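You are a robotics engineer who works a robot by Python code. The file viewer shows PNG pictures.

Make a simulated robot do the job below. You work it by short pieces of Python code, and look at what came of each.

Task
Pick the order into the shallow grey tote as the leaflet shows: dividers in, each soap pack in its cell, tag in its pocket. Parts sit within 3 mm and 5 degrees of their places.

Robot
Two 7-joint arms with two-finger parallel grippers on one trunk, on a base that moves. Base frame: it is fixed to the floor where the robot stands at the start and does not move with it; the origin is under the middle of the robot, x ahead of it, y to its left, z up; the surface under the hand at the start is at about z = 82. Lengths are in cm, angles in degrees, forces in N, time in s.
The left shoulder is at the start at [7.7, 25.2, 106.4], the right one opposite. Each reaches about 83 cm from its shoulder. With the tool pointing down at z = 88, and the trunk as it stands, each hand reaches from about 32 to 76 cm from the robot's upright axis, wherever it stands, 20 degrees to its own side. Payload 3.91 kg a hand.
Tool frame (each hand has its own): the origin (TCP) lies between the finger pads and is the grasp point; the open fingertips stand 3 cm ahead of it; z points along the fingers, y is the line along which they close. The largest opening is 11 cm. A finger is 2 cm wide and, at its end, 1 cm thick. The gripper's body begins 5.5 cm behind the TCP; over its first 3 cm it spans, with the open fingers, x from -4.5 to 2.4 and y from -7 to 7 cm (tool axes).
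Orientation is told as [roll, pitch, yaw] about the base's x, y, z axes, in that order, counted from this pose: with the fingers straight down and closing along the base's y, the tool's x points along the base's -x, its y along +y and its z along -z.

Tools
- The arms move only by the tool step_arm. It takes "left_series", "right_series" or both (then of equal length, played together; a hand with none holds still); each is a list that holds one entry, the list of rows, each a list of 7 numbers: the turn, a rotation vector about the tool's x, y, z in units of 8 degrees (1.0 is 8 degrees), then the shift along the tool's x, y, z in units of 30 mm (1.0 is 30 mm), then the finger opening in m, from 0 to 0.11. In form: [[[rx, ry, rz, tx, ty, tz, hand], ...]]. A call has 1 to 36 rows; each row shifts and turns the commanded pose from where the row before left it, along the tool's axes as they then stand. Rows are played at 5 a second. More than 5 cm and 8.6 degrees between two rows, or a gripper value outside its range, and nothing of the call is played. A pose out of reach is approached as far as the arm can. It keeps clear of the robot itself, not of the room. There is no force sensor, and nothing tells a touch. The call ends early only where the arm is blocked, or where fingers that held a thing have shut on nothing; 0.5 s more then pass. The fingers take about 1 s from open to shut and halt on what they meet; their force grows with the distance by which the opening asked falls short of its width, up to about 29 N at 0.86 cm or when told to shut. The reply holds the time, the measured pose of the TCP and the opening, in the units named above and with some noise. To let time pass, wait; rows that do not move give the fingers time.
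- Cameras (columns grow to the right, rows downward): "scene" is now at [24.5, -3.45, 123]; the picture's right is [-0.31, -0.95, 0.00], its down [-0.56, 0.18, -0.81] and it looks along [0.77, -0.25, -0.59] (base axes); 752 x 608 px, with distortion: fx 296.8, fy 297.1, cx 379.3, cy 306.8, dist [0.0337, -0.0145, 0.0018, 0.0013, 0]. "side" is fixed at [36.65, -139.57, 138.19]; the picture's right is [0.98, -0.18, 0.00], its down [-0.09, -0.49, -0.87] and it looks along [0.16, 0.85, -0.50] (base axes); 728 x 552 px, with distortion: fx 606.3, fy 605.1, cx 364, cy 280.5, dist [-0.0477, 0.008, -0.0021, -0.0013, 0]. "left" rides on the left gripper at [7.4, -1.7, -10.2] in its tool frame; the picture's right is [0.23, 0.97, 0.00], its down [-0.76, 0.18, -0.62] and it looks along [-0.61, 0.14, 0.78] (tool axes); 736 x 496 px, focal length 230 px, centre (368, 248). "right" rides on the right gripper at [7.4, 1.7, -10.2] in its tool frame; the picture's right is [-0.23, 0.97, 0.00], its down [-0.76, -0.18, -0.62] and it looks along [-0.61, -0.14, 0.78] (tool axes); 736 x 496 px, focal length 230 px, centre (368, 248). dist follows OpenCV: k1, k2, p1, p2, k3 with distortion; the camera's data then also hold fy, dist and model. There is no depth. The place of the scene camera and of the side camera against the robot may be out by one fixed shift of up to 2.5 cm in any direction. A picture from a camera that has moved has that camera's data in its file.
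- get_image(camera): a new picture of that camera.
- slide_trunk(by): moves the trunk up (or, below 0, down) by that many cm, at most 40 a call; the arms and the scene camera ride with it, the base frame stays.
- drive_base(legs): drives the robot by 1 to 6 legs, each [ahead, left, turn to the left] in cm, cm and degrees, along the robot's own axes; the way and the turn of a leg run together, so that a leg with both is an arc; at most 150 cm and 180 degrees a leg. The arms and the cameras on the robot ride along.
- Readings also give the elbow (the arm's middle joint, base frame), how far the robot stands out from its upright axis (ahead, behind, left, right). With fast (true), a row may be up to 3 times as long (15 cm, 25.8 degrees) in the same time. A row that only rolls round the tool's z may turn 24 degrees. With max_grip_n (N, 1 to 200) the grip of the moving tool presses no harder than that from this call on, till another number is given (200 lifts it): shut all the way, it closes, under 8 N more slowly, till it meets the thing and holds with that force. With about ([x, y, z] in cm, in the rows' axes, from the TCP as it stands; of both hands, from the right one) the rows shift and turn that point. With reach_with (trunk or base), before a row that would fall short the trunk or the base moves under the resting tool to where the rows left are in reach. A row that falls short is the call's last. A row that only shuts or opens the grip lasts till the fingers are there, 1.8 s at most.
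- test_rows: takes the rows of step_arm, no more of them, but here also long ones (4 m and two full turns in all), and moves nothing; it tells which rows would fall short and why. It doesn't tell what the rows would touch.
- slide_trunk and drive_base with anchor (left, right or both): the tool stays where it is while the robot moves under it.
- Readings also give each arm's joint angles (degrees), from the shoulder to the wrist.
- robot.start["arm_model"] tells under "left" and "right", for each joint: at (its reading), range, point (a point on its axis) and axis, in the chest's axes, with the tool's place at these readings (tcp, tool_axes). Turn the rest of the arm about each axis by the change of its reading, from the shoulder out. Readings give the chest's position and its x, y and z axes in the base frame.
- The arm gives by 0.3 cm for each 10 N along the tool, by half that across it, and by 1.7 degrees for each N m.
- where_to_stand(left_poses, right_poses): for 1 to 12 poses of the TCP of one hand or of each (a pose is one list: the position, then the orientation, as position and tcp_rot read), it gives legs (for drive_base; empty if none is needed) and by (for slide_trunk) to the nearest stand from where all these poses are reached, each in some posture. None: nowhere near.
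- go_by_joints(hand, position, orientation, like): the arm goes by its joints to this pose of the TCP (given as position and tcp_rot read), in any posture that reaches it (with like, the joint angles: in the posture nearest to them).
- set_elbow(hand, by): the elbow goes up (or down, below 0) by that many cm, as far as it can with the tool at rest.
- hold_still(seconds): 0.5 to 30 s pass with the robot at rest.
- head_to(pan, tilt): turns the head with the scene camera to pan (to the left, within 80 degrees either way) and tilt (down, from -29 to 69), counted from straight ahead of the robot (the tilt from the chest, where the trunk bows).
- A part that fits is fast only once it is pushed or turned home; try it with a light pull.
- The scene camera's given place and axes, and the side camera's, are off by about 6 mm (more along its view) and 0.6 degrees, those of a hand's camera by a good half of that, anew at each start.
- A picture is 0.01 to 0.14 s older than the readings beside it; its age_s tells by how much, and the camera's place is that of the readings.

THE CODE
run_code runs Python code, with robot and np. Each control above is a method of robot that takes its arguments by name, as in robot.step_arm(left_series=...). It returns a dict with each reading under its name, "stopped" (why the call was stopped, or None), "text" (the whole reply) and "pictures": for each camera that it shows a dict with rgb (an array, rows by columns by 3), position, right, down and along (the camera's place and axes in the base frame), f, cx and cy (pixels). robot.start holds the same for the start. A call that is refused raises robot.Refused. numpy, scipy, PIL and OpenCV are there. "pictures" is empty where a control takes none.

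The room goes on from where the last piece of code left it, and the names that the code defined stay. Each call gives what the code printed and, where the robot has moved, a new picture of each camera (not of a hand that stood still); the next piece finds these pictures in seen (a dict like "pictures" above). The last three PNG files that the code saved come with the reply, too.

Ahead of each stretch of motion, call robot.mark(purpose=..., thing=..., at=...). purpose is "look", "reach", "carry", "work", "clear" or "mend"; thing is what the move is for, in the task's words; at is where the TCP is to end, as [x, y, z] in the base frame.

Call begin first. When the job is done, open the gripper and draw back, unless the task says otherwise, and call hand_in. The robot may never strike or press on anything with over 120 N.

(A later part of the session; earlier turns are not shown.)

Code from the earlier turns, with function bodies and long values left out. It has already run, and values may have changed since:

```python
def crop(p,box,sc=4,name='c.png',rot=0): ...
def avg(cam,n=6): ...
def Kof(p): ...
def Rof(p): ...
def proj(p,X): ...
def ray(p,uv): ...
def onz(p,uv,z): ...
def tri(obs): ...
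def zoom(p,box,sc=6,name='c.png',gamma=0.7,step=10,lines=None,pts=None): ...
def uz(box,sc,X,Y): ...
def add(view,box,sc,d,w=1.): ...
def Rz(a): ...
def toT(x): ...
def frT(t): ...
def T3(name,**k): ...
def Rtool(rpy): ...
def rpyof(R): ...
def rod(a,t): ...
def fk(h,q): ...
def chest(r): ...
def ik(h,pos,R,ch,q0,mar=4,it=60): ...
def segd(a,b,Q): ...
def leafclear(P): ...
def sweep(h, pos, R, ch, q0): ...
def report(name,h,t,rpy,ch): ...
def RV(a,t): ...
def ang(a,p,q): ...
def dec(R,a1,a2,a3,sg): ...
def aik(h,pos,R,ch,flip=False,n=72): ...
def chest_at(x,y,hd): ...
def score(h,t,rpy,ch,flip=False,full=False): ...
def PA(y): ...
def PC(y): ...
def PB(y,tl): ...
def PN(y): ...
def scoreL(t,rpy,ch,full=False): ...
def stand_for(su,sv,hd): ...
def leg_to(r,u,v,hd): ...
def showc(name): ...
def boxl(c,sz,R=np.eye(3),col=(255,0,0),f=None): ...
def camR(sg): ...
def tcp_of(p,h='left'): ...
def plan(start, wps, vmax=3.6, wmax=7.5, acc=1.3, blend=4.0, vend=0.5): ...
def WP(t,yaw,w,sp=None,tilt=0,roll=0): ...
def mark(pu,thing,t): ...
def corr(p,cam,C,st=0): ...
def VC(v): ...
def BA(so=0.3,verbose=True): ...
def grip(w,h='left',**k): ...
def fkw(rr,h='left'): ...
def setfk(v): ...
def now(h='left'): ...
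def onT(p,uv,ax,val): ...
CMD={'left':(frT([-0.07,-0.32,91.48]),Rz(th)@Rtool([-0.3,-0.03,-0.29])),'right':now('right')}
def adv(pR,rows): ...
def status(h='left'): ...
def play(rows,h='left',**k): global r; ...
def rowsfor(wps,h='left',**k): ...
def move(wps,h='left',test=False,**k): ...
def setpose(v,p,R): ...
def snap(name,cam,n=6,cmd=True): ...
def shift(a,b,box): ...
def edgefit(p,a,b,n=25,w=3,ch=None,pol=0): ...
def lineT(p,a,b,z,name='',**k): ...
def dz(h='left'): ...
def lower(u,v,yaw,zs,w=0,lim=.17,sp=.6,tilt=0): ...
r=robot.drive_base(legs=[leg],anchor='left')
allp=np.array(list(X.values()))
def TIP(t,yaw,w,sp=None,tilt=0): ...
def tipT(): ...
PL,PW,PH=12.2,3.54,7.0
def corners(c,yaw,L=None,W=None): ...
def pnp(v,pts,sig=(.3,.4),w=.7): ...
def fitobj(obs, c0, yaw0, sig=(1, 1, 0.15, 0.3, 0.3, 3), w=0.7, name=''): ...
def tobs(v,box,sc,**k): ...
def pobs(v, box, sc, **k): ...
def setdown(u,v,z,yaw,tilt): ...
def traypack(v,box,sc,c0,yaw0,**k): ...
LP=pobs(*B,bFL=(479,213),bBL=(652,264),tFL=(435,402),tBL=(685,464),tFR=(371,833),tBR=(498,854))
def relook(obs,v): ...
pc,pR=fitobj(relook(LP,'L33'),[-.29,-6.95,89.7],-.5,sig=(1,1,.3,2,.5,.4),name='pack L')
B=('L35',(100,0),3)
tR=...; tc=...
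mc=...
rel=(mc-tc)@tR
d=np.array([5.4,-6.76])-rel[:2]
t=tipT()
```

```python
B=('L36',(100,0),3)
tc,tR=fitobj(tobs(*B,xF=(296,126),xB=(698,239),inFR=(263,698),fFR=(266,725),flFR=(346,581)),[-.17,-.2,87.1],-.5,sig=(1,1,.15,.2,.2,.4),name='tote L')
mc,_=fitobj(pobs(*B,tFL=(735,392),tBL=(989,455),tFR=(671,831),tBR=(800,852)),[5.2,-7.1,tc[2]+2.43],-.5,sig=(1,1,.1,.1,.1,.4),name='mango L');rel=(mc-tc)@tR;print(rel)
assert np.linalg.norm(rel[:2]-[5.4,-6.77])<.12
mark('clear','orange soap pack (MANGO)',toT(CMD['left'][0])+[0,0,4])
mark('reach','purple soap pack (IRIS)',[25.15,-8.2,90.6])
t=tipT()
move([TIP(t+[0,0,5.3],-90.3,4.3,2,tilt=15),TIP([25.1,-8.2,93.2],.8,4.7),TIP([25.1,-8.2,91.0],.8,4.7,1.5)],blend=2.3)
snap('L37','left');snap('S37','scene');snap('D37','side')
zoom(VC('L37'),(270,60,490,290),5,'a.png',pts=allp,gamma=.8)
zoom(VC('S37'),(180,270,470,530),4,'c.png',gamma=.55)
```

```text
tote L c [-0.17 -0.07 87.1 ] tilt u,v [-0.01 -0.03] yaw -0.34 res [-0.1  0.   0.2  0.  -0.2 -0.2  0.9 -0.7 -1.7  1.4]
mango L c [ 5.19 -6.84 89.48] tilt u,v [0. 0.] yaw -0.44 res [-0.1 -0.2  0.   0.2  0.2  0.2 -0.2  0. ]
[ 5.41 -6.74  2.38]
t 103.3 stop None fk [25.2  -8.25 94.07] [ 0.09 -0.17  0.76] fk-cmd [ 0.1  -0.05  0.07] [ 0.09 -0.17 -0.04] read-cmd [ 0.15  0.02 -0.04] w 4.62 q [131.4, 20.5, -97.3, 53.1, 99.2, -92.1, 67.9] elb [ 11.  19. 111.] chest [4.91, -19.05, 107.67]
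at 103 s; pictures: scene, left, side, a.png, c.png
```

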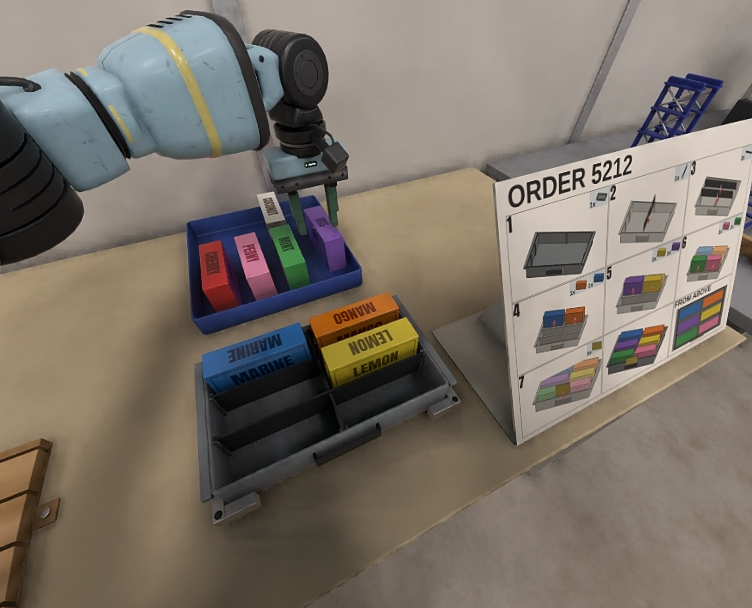

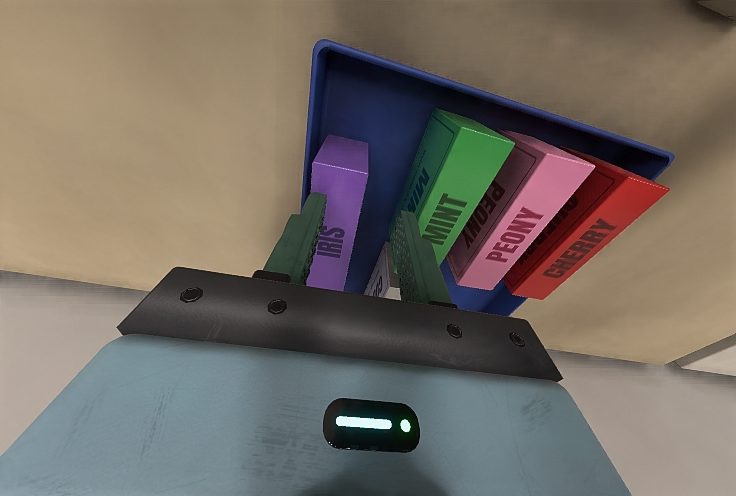

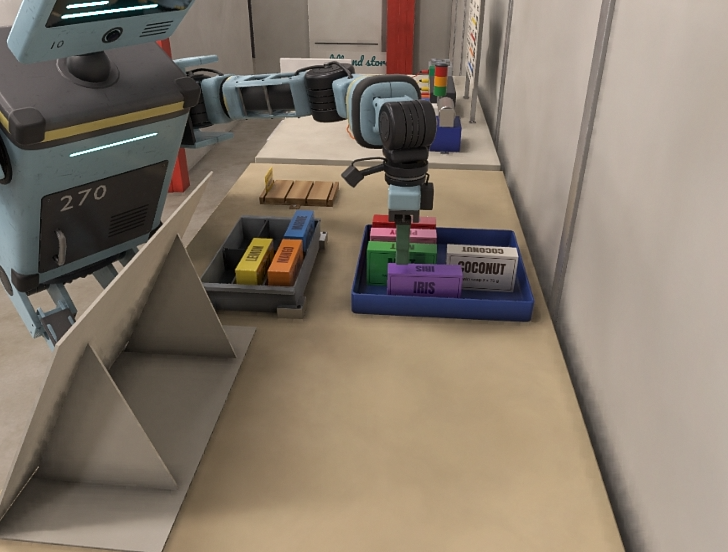

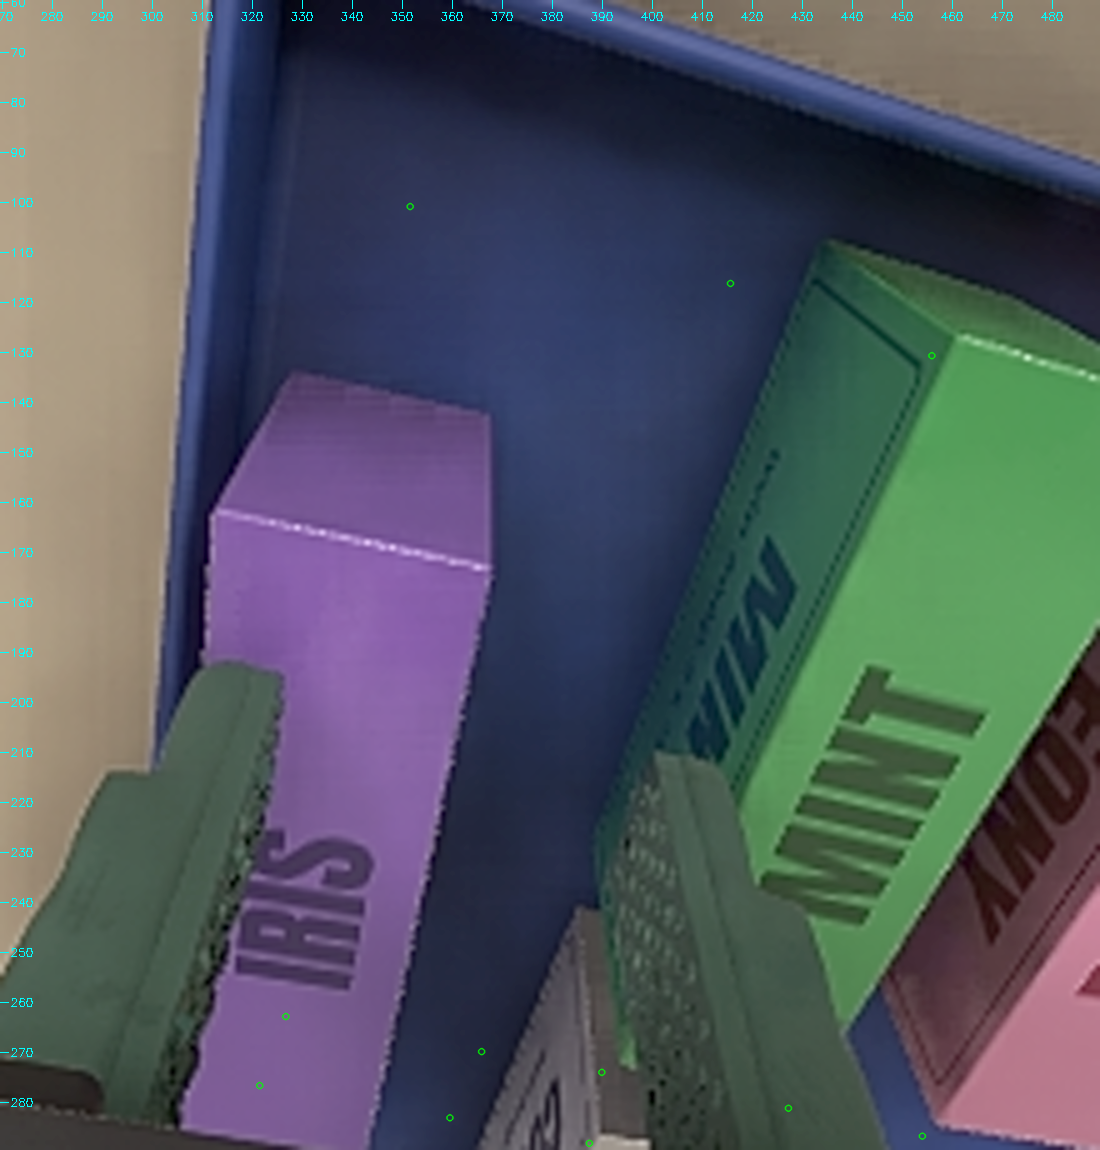

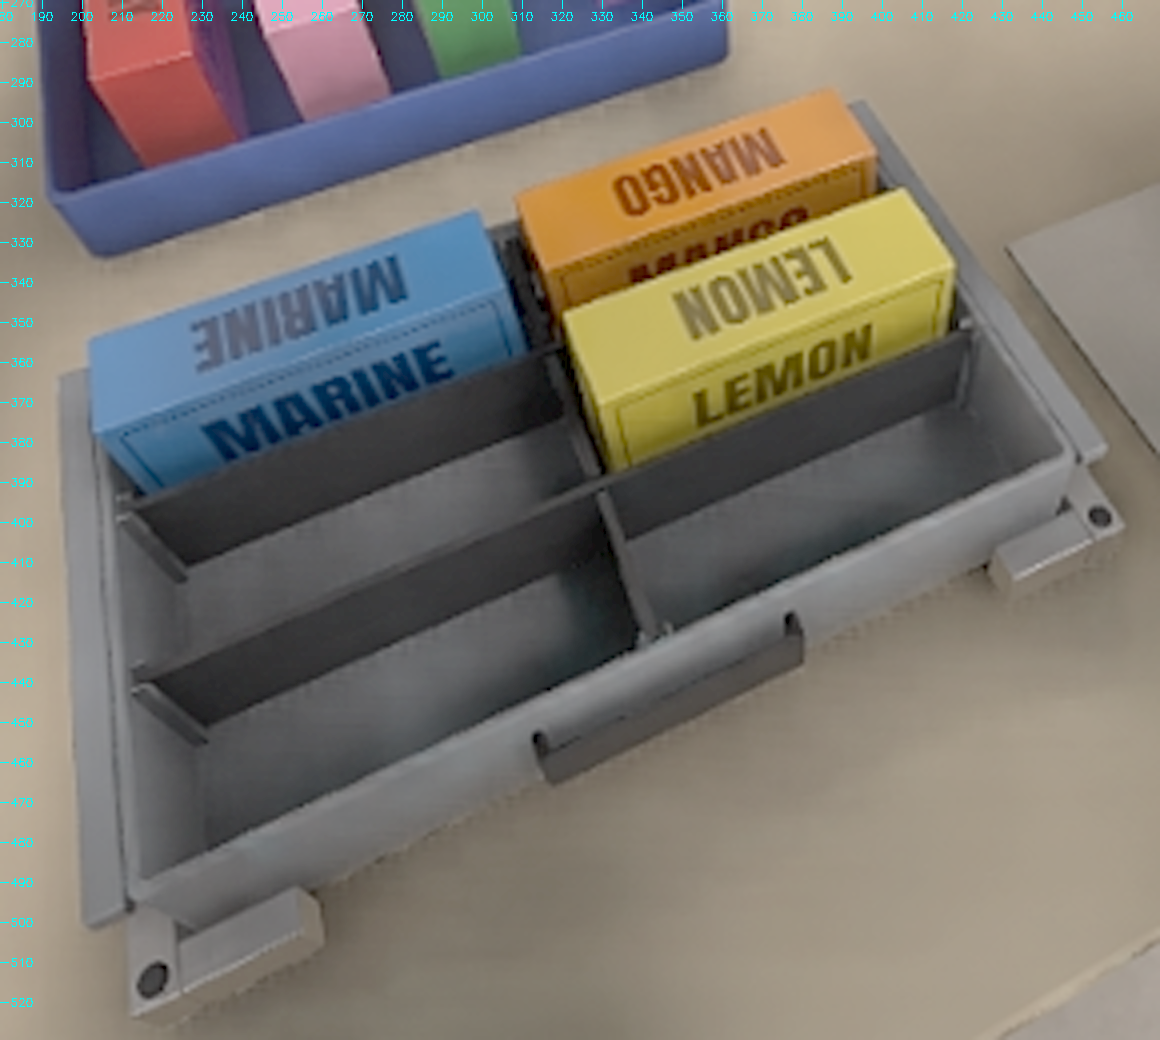

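```python
for nm,bx in dict(trayFR=(346,285,380,320),trayBR=(505,285,540,325),coco=(462,240,522,275),cherry=(368,210,392,250),tote=(205,275,300,297)).items(): print(nm,shift('D33','D37',bx))
p=VC('L37');sg=dict(FR=(-1,-1),FL=(-1,1),BL=(1,1),BR=(1,-1))
def tpo(v,box,sc,**k): return [(VC(v),(sg[n[-2:]][0]*PL/2,sg[n[-2:]][1]*PW/2,-PH if n[0]=='b' else 0),uz(box,sc,*q)) for n,q in k.items()]
c,R=fitobj(tpo('L37',(270,60),5,FR=(210,510),FL=(494,569),bFR=(293,371),bFL=(490,413)),[28.7,-10,89.5],0,sig=(2,2,.2,.3,.3,5),name='iris L')
lineT(p,uz((270,60),5,490,590),uz((270,60),5,370,1135),c[2],'left edge',ch=[1,0,0])
fitobj(tpo('L37',(270,60),5,FR=(957,335),bFR=(828,239))+tpo('L37',(0,0),1,FL=(515.5,143.5)),[25.2,-2.24,89.5],-1.2,sig=(2,2,.2,.3,.3,1),name='mint L')
zoom(VC('D37'),(340,205,545,330),6,'a.png',pts=allp)
zoom(VC('L37'),(410,95,680,310),4,'b.png',pts=allp)
```

```text
trayFR [0.08 0.05 0.99]
trayBR [-0.27 -0.01  0.99]
coco [0.03 0.08 0.97]
cherry [-0.29  0.01  0.92]
tote [ 0.24 -0.09  0.99]
iris L c [28.88 -9.85 89.64] tilt u,v [-0.03  0.19] yaw 2.03 res [ 0.5 -0.1 -0.5 -0.4 -0.5  0.1  0.5  0.6]
left edge [23.03 -8.27 89.64] [33.77 -7.9  89.64] ang 2.00
mint L c [25.   -2.08 89.51] tilt u,v [0.13 0.12] yaw -1.06 res [ 0.6 -0.1 -0.6  0.2 -0.2 -0. ]
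at 103 s; pictures: a.png, b.png
```

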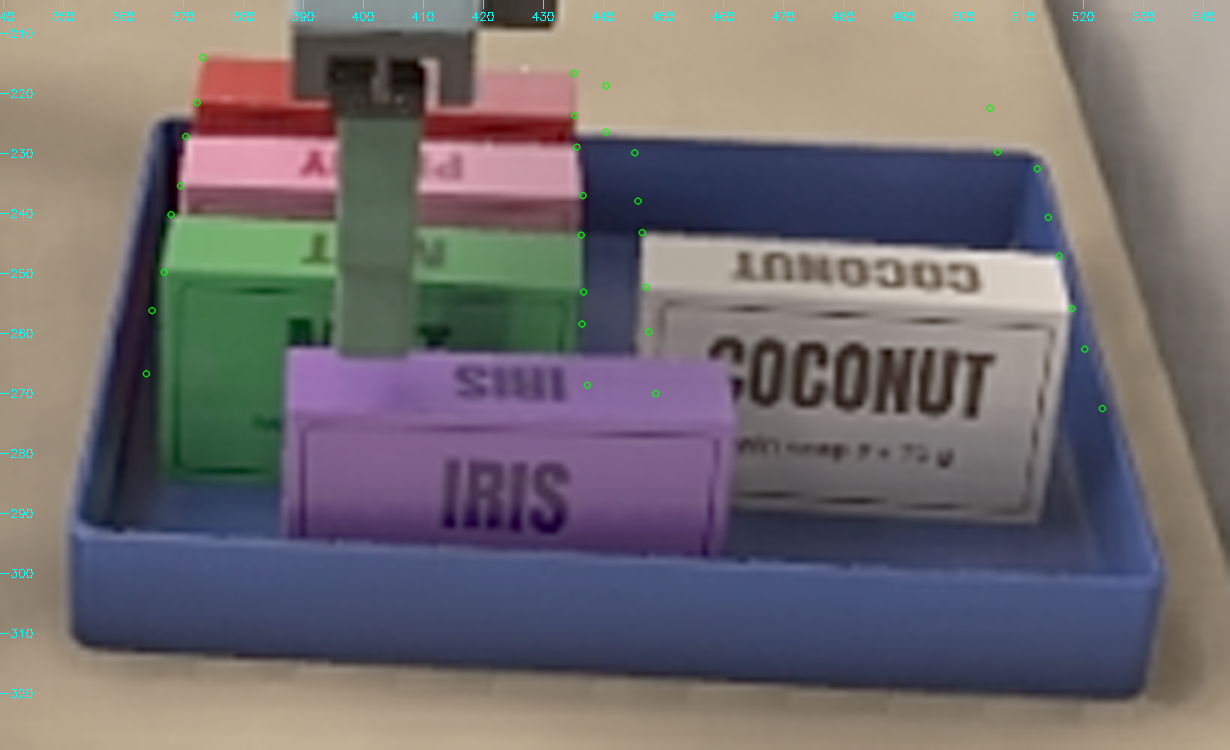

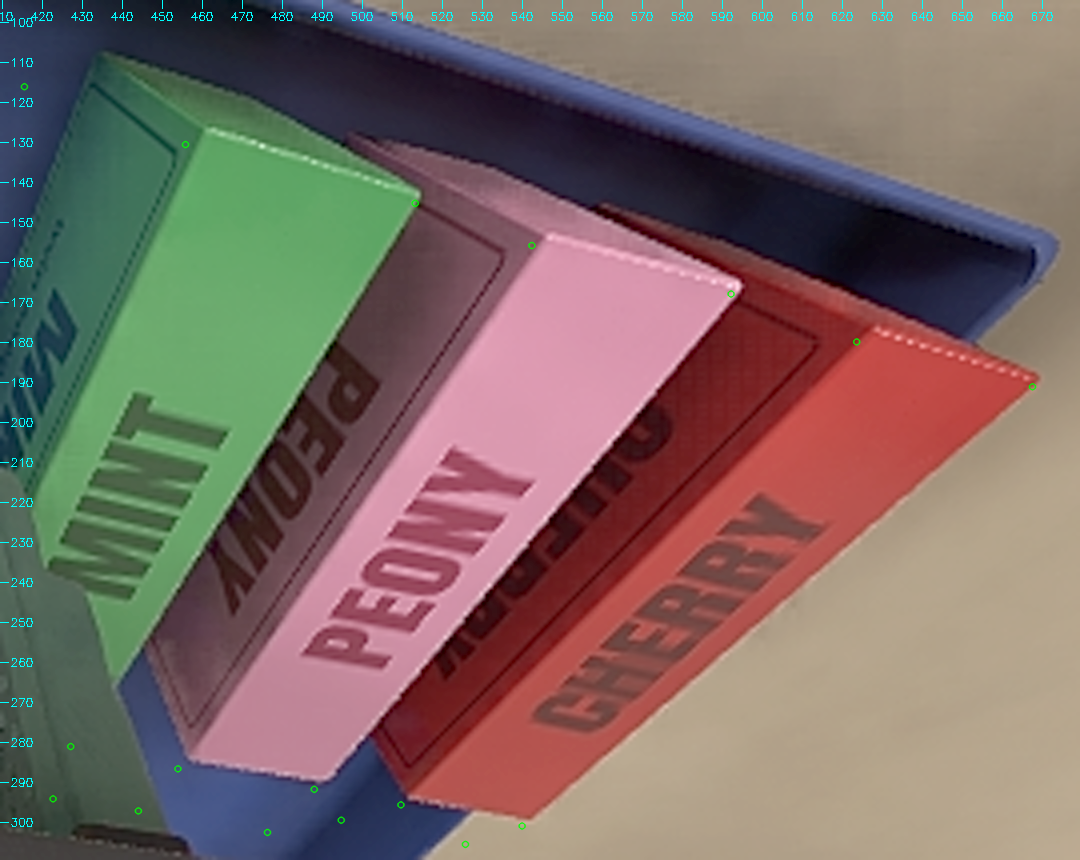

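```python
mark('reach','purple soap pack (IRIS)',toT(TIP([28.85,-9.85,87.75],2,4,tilt=8)[0]))
move([TIP([28.85,-9.85,90.7],2.0,4.7,1.5,tilt=8)])
snap('L38','left');snap('D38','side')
sh=shift('D37','D38',(440,266,466,296));print(sh);assert sh is not None and np.abs(sh[:2]).max()<.6 and sh[2]>.9
zoom(VC('L38'),(270,60,490,290),5,'a.png',gamma=.8,pts=[frT(a) for a in corners([28.88,-9.85,89.6],2.0)])
```

```text
t 104.5 stop None fk [28.45 -9.9  93.68] [ 0.16 -8.03  2.16] fk-cmd [ 0.01 -0.04  0.01] [ 0.15 -0.02  0.18] read-cmd [ 0.03 -0.22 -0.15] w 4.62 q [130.8, 15.4, -98.9, 44.4, 93.2, -88.3, 65.6] elb [  9.  16. 111.] chest [4.9, -19.04, 107.67]
[-0.02  0.04  0.99]
at 105 s; pictures: scene, left, side, a.png
```

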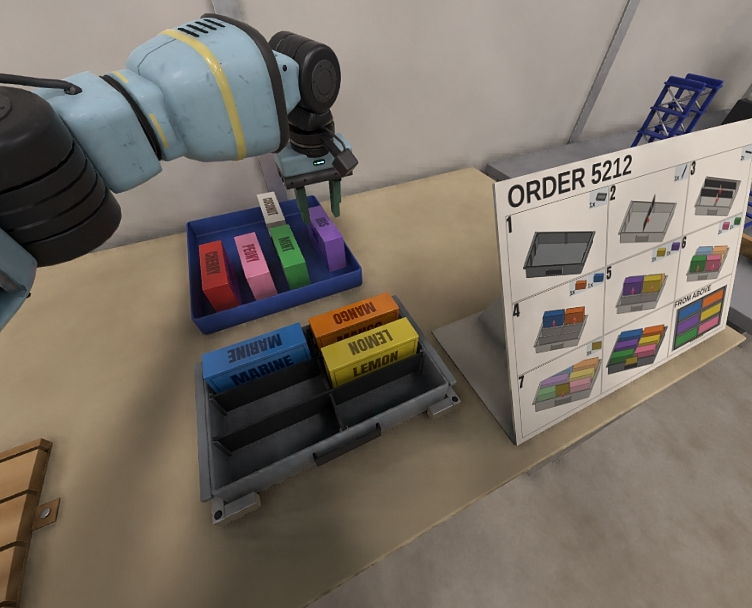

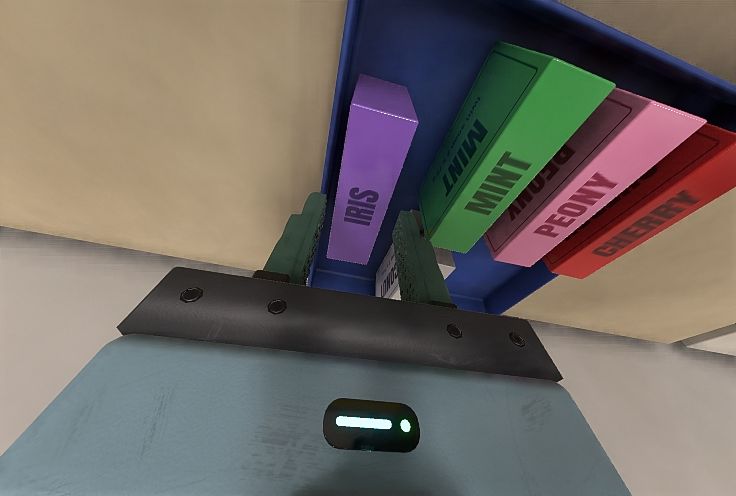

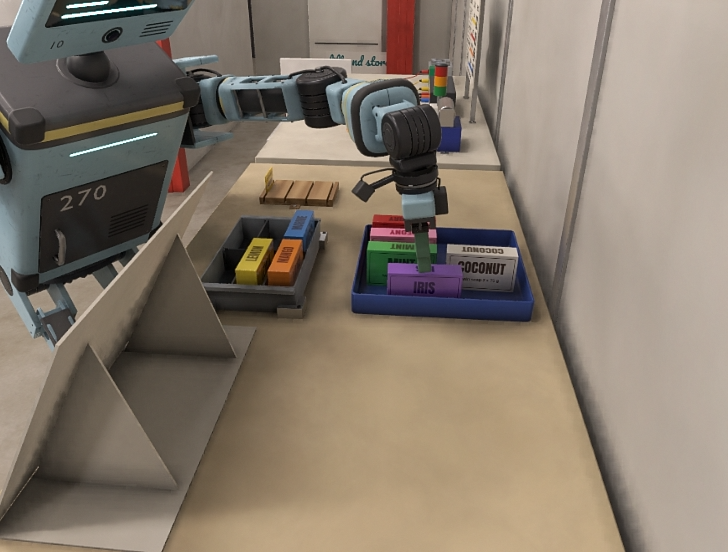

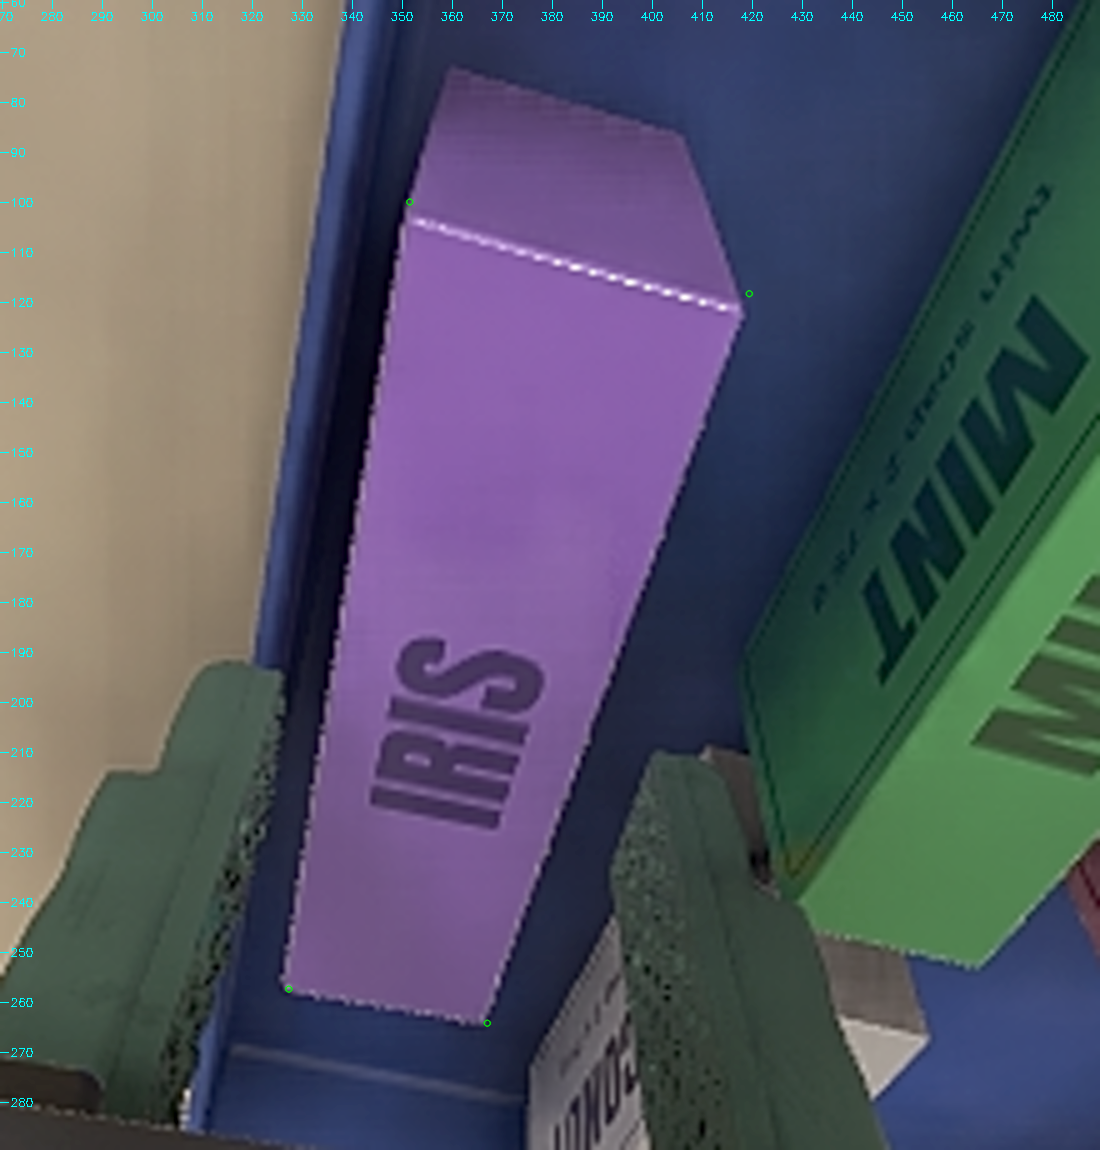

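```python
c,R=fitobj(tpo('L38',(270,60),5,FR=(405,216),FL=(745,311),bFR=(450,65),bFL=(683,133),BR=(282,988),BL=(485,1028)),[28.9,-9.85,89.5],2,sig=(2,2,.2,.3,.3,5),name='iris L')
yw=np.degrees(np.arctan2(R[1,0],R[0,0]))
play(rowsfor([TIP([c[0],c[1],c[2]-1.85],yw,4.7,1.2,tilt=8)])+[[0,0,0,0,0,0,0.0]])
snap('L39','left');assert 3.1<r['left_width']<3.7
mark('carry','purple soap pack (IRIS)',toT(TIP([-.15,6.6,87.65],-90.4,0,tilt=8)[0]))
t=tipT()
move([TIP(t+[0,0,2],yw,0,1.2,tilt=8),TIP(t+[-1,0,9.5],yw,0,2.5,tilt=8),TIP([-.15,6.6,97.2],-90.4,0,tilt=8),TIP([-.15,6.6,93.0],-90.4,0,1.4,tilt=8)],blend=[1,1.5,1.5])
snap('L40','left');snap('S40','scene');snap('D40','side')
zoom(VC('L40'),(200,0,600,290),3,'a.png',gamma=.55)
```

```text
iris L c [29.   -9.88 89.61] tilt u,v [-0.07  0.32] yaw 1.73 res [ 0.2 -0.1 -0.3 -0.6 -0.4  0.1  0.9  0.6  0.4  0.7 -0.7 -0.5]
t 106.4 stop None fk [28.56 -9.89 90.73] [ 0.24 -8.06  1.67] fk-cmd [-0.03  0.01 -0.  ] [ 0.24 -0.05 -0.03] read-cmd [ 0.06  0.05 -0.09] w 3.49 q [129.1, 15.7, -101.5, 45.3, 94.1, -84.9, 65.8] elb [ 10.  16. 110.] chest [4.91, -19.04, 107.64]
t 111.3 stop None fk [-0.17  6.82 95.98] [ -0.2   -7.85 -90.  ] fk-cmd [-0.02 -0.2   0.01] [0.15 0.19 0.37] read-cmd [ 0.02 -0.14 -0.12] w 3.49 q [137.7, 53.7, -89.4, 135.2, 102.5, -85.6, 26.9] elb [ 11.  38. 113.] chest [4.95, -19.16, 107.63]
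at 111 s; pictures: scene, left, side, a.png
```

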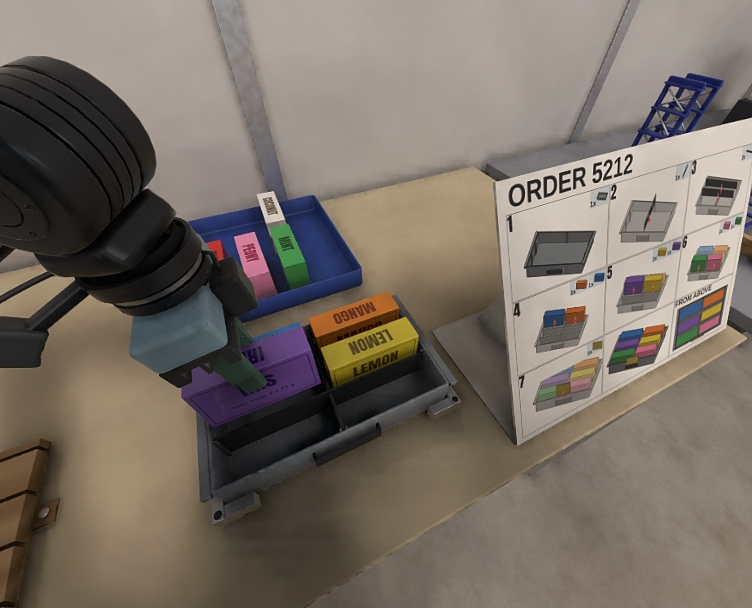

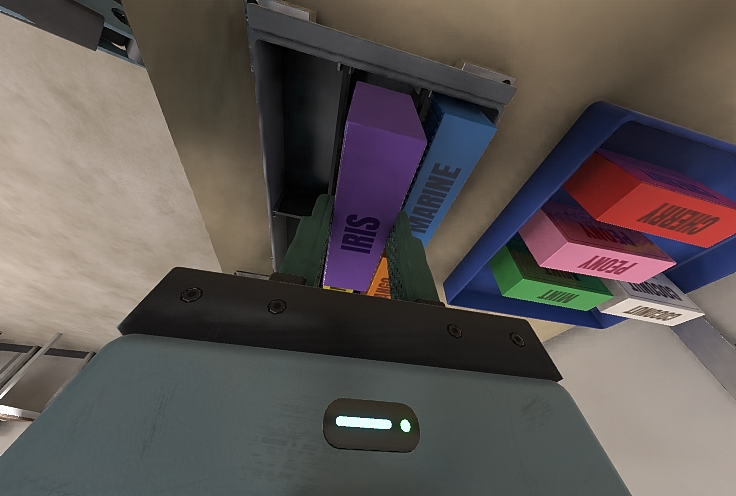

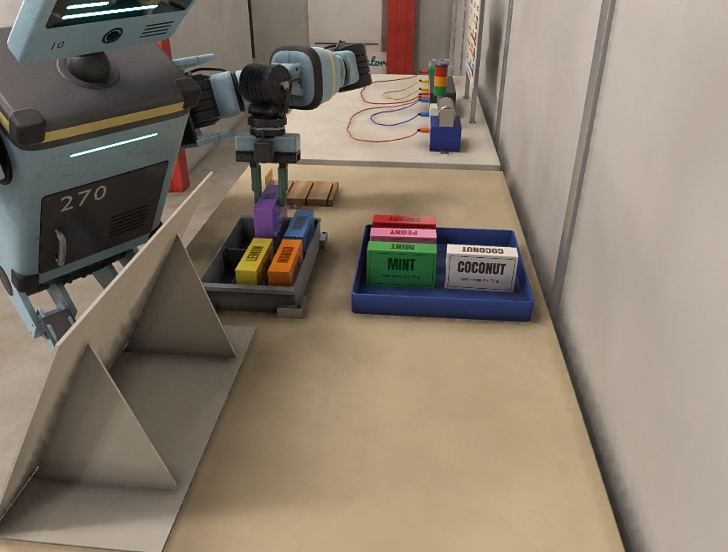

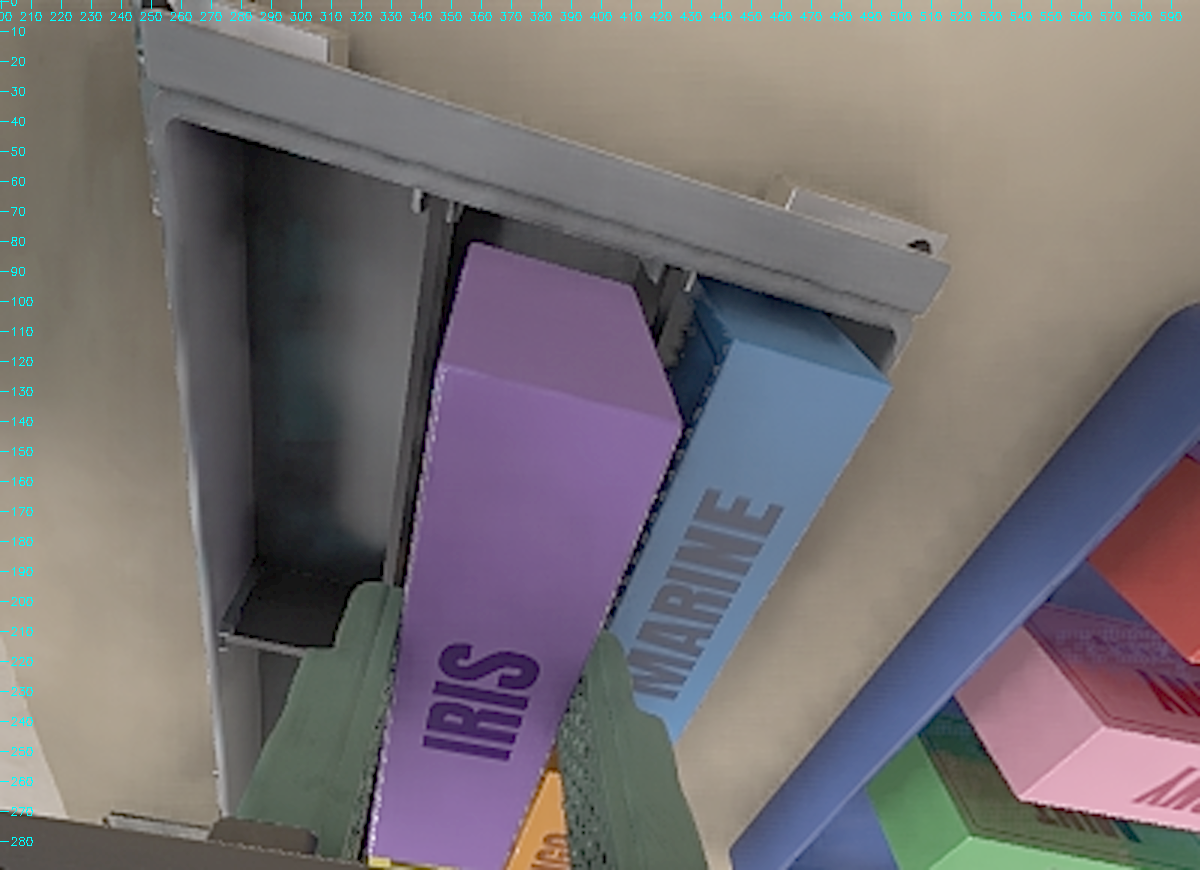

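```python
B=('L40',(200,0),3)
tc,tR=fitobj(tobs(*B,inFL=(167,113),inBL=(901,329),fBL=(952,265),L1a=(417,201),L1b=(452,212),L2b=(690,280),sF=(224,638)),[-.17,-.2,87.02],-.45,sig=(1,1,.15,.2,.2,.4),name='tote L')
LP=pobs(*B,bFL=(470,239),bBL=(633,284),tFL=(443,362),tBL=(684,425),tFR=(372,856))
pc,pR=fitobj(LP,[-.15,6.6,94.8],-.5,sig=(1,1,.3,2,.5,.4),name='pack L')
rel=(pc-pR[:,2]*3.5-tc)@tR;print('rel',rel)
mc,_=fitobj(pobs(*B,tFL=(735,339),tBL=(892,382)),[5.27,6.6,tc[2]+2.45],-.5,sig=(1,1,.03,.1,.1,.4),name='marine L');print((mc-tc)@tR)
d=np.array([0,6.77,-1.07+.25])-rel;print(d);assert np.abs(d[:2]).max()<.35
t=tipT()+d;setdown(*t,-90.45,8)
snap('L41','left');snap('S41','scene');snap('D41','side')
zoom(VC('L41'),(160,0,600,290),3,'a.png',gamma=.5)
zoom(VC('S41'),(180,270,470,530),4,'c.png',gamma=.55)
```

```text
tote L c [-0.22 -0.2  87.06] tilt u,v [ 0.03 -0.01] yaw -0.48 res [ 0.1 -0.2 -0.  -0.6 -0.4  0.5  0.   0.1 -0.8 -0.4  0.6  0.3  0.5  0.4]
pack L c [-0.08  6.57 94.72] tilt u,v [0.46 0.82] yaw -0.17 res [-0.   0.3  0.4  0.3 -0.6  0.3  0.8 -0.5 -0.7 -0.6]
rel [0.03 6.8  4.15]
marine L c [ 5.25  6.54 89.51] tilt u,v [-0.  0.] yaw -0.48 res [-0.5 -0.2  0.5  0.3]
[5.41 6.78 2.44]
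[-0.03 -0.03 -4.97]
t 112.7 stop None fk [-0.18  6.81 91.01] [ -0.15  -7.75 -90.49] fk-cmd [-0.   -0.18  0.01] [ 0.25  0.14 -0.06] read-cmd [ 0.19 -0.2   0.16] w 3.49 q [132.7, 54.0, -94.5, 137.1, 93.8, -81.3, 27.5] elb [ 12.  38. 111.] chest [4.95, -19.16, 107.65]
at 113 s; pictures: scene, left, side, a.png, c.png
```

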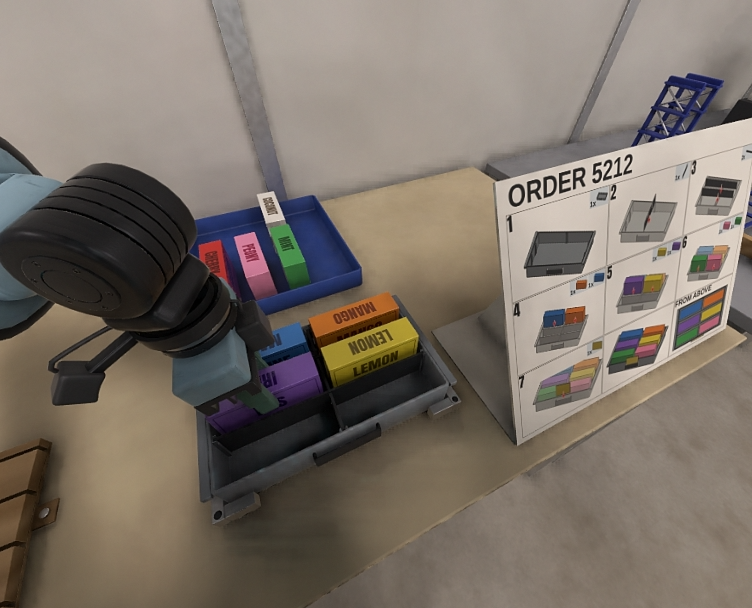

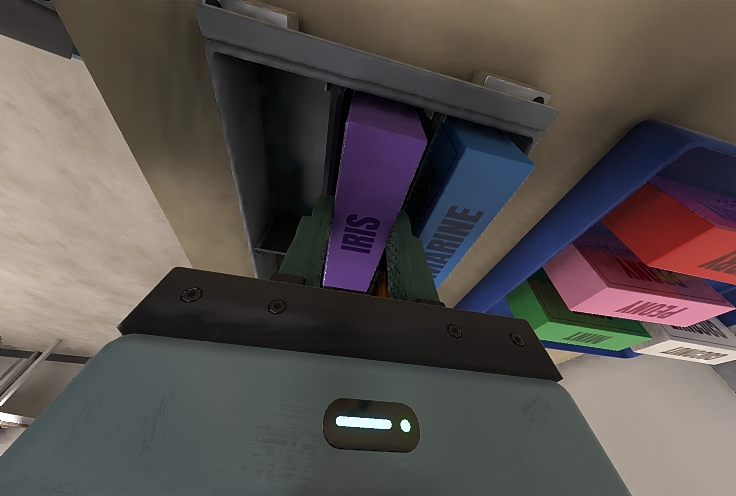

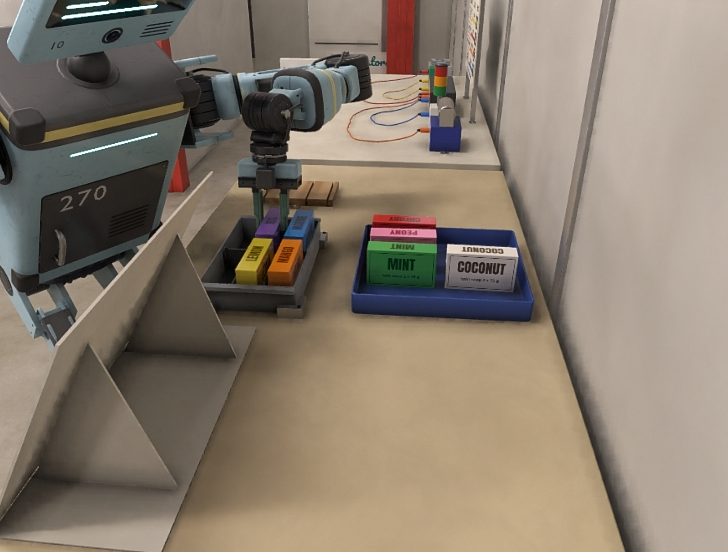

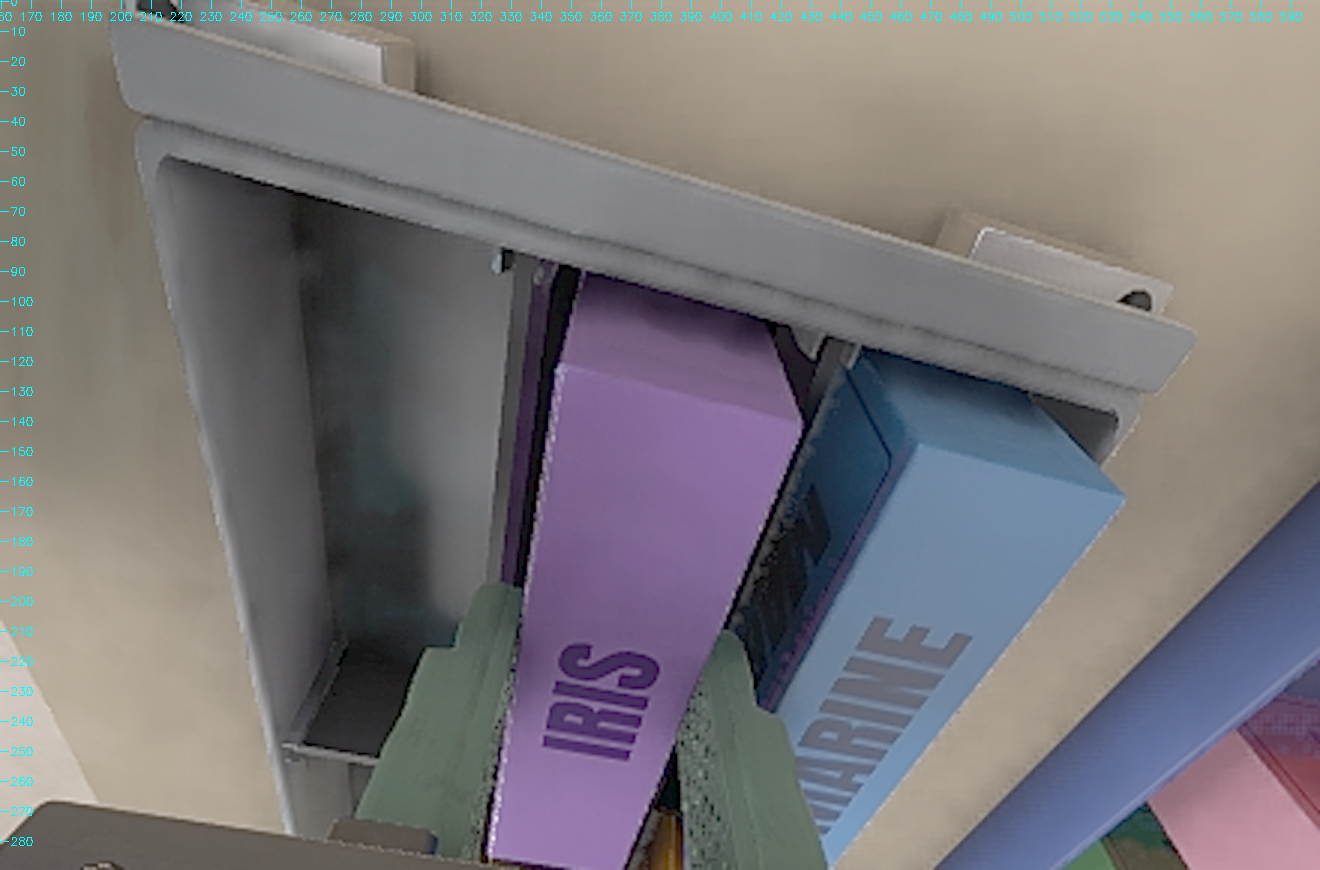

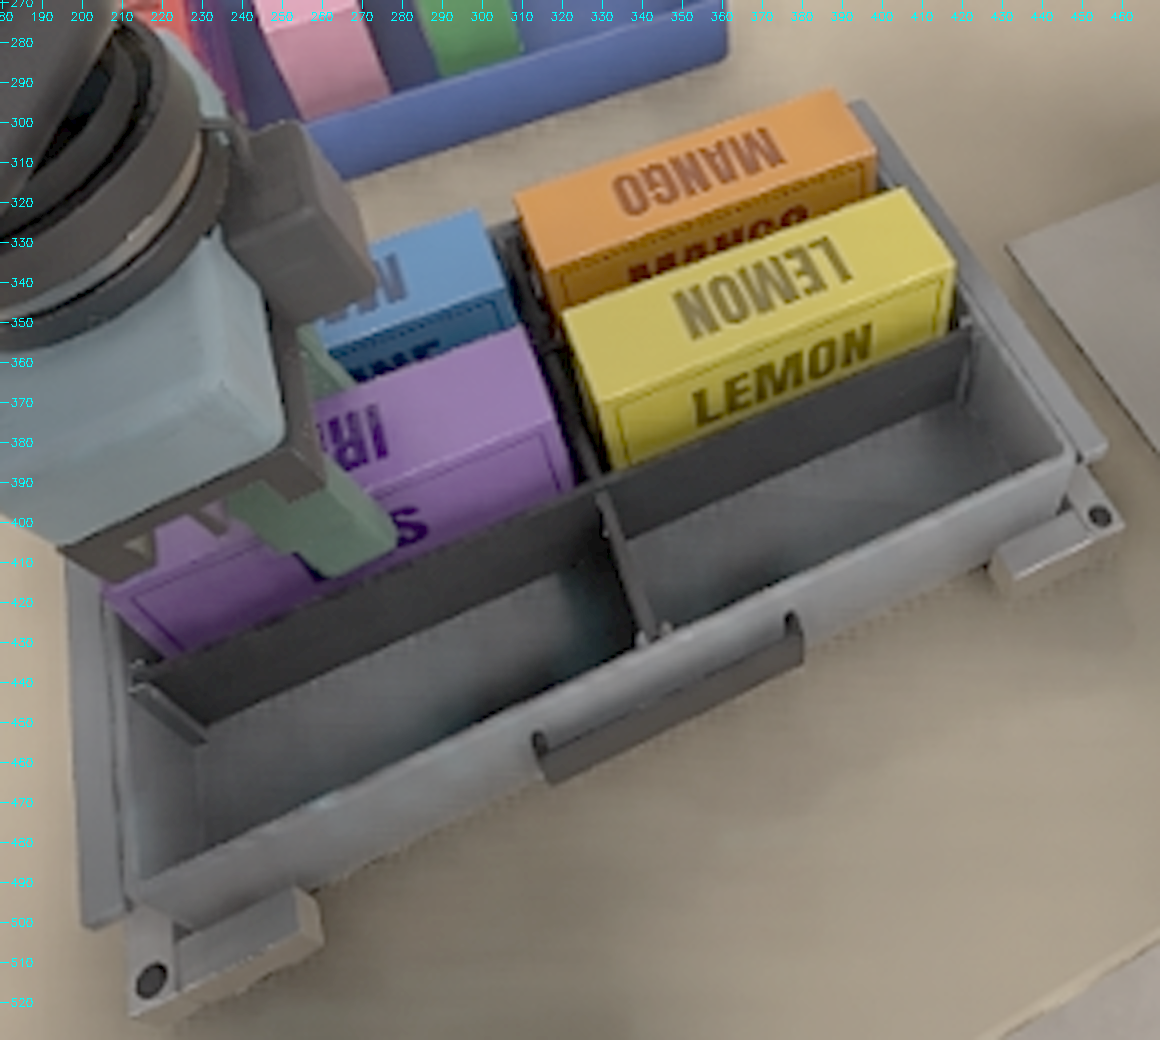

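```python
B=('L41',(160,0),3)
tc,tR=fitobj(tobs(*B,inFL=(157,149),inBL=(1124,413),fBL=(1199,335),fFL=(108,8),L1a=(496,263),L1b=(541,275),L2b=(853,357),sF=(287,748)),[-.17,-.2,87.02],-.45,sig=(1,1,.15,.2,.2,.4),name='tote L')
pc,pR=fitobj(relook(LP,'L41'),[-.15,6.6,89.8],-.5,sig=(1,1,.3,2,.3,.4),name='pack L')
rel=(pc-pR[:,2]*7-tc)@tR;print('rel',rel)
mc,_=fitobj(pobs(*B,tFL=(919,443),tBL=(1127,497)),[5.27,6.6,tc[2]+2.45],-.5,sig=(1,1,.1,.1,.1,.4),name='marine L');print((mc-tc)@tR)
d=np.array([0,6.77,-4.57-.03])-rel;print(d);assert np.abs(d[:2]).max()<.25 and -.45<d[2]<-.05
def touchdown(d,yaw,tilt):
    t=tipT();play(rowsfor([TIP(t+[d[0],d[1],0],yaw,0,.15,tilt=tilt),TIP(t+d,yaw,0,.15,tilt=tilt)],blend=.02,vend=.15)+[[0]*7])
touchdown(d,-90.45,8)
mark('clear','purple soap pack (IRIS)',toT(CMD['left'][0])+[0,0,4])
play([[0,0,0,0,0,0,.043]])
snap('L42','left');print('on release',shift('L41','L42',(338,208,384,258)))
mark('reach','green soap pack (MINT)',[25.4,-2.2,90.6])
t=tipT()
move([TIP(t+[0,0,5.5],-90.45,4.3,2,tilt=8),TIP([25.15,-2.17,93.2],-1.1,4.7,tilt=-5),TIP([25.15,-2.17,91.0],-1.1,4.7,1.5,tilt=-5)],blend=2.3)
snap('L43','left');snap('S43','scene');snap('D43','side')
zoom(VC('L43'),(270,70,490,300),5,'a.png',pts=allp,gamma=.8)
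```

```text
tote L c [-0.23 -0.21 87.11] tilt u,v [0.01 0.  ] yaw -0.31 res [-0.  -0.6  0.  -0.  -0.6  1.5 -0.3  2.9  0.3 -1.  -0.4 -1.1  1.   0.1  1.6  0.3]
pack L c [-0.12  6.54 89.76] tilt u,v [0.48 0.59] yaw -0.14 res [ 0.2  0.3  0.7  0.3 -1.   0.3  0.6 -0.5 -0.7 -0.6]
rel [ 0.    6.81 -4.35]
marine L c [ 5.19  6.55 89.54] tilt u,v [-0.  0.] yaw -0.51 res [-0.1 -0.   0.1  0.1]
[5.38 6.8  2.43]
[-0.   -0.04 -0.25]
t 113.6 stop None fk [-0.13  6.8  90.82] [ -0.17  -7.86 -90.4 ] fk-cmd [ 0.05 -0.15  0.07] [0.14 0.17 0.03] read-cmd [ 0.04 -0.06 -0.  ] w 3.49 q [132.4, 54.1, -94.6, 137.1, 93.4, -81.1, 27.5] elb [ 12.  38. 110.] chest [4.95, -19.16, 107.65]
t 114.1 stop None fk [-0.17  6.76 90.82] [ -0.17  -7.84 -90.4 ] fk-cmd [ 0.   -0.18  0.07] [0.16 0.17 0.03] read-cmd [ 0.03 -0.12  0.01] w 4.33 q [132.4, 54.0, -94.6, 137.1, 93.4, -81.1, 27.6] elb [ 12.  38. 110.] chest [4.94, -19.16, 107.65]
on release [-0.01 -1.5   0.98]
t 118.2 stop None fk [25.4  -2.28 93.98] [ 0.1   5.14 -0.96] fk-cmd [-0.01 -0.11 -0.01] [0.1  0.14 0.13] read-cmd [ 0.09 -0.06 -0.11] w 4.6 q [132.7, 30.7, -98.7, 62.5, 104.2, -93.6, 65.4] elb [ 12.  24. 112.] chest [4.94, -19.16, 107.64]
at 118 s; pictures: scene, left, side, a.png
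```

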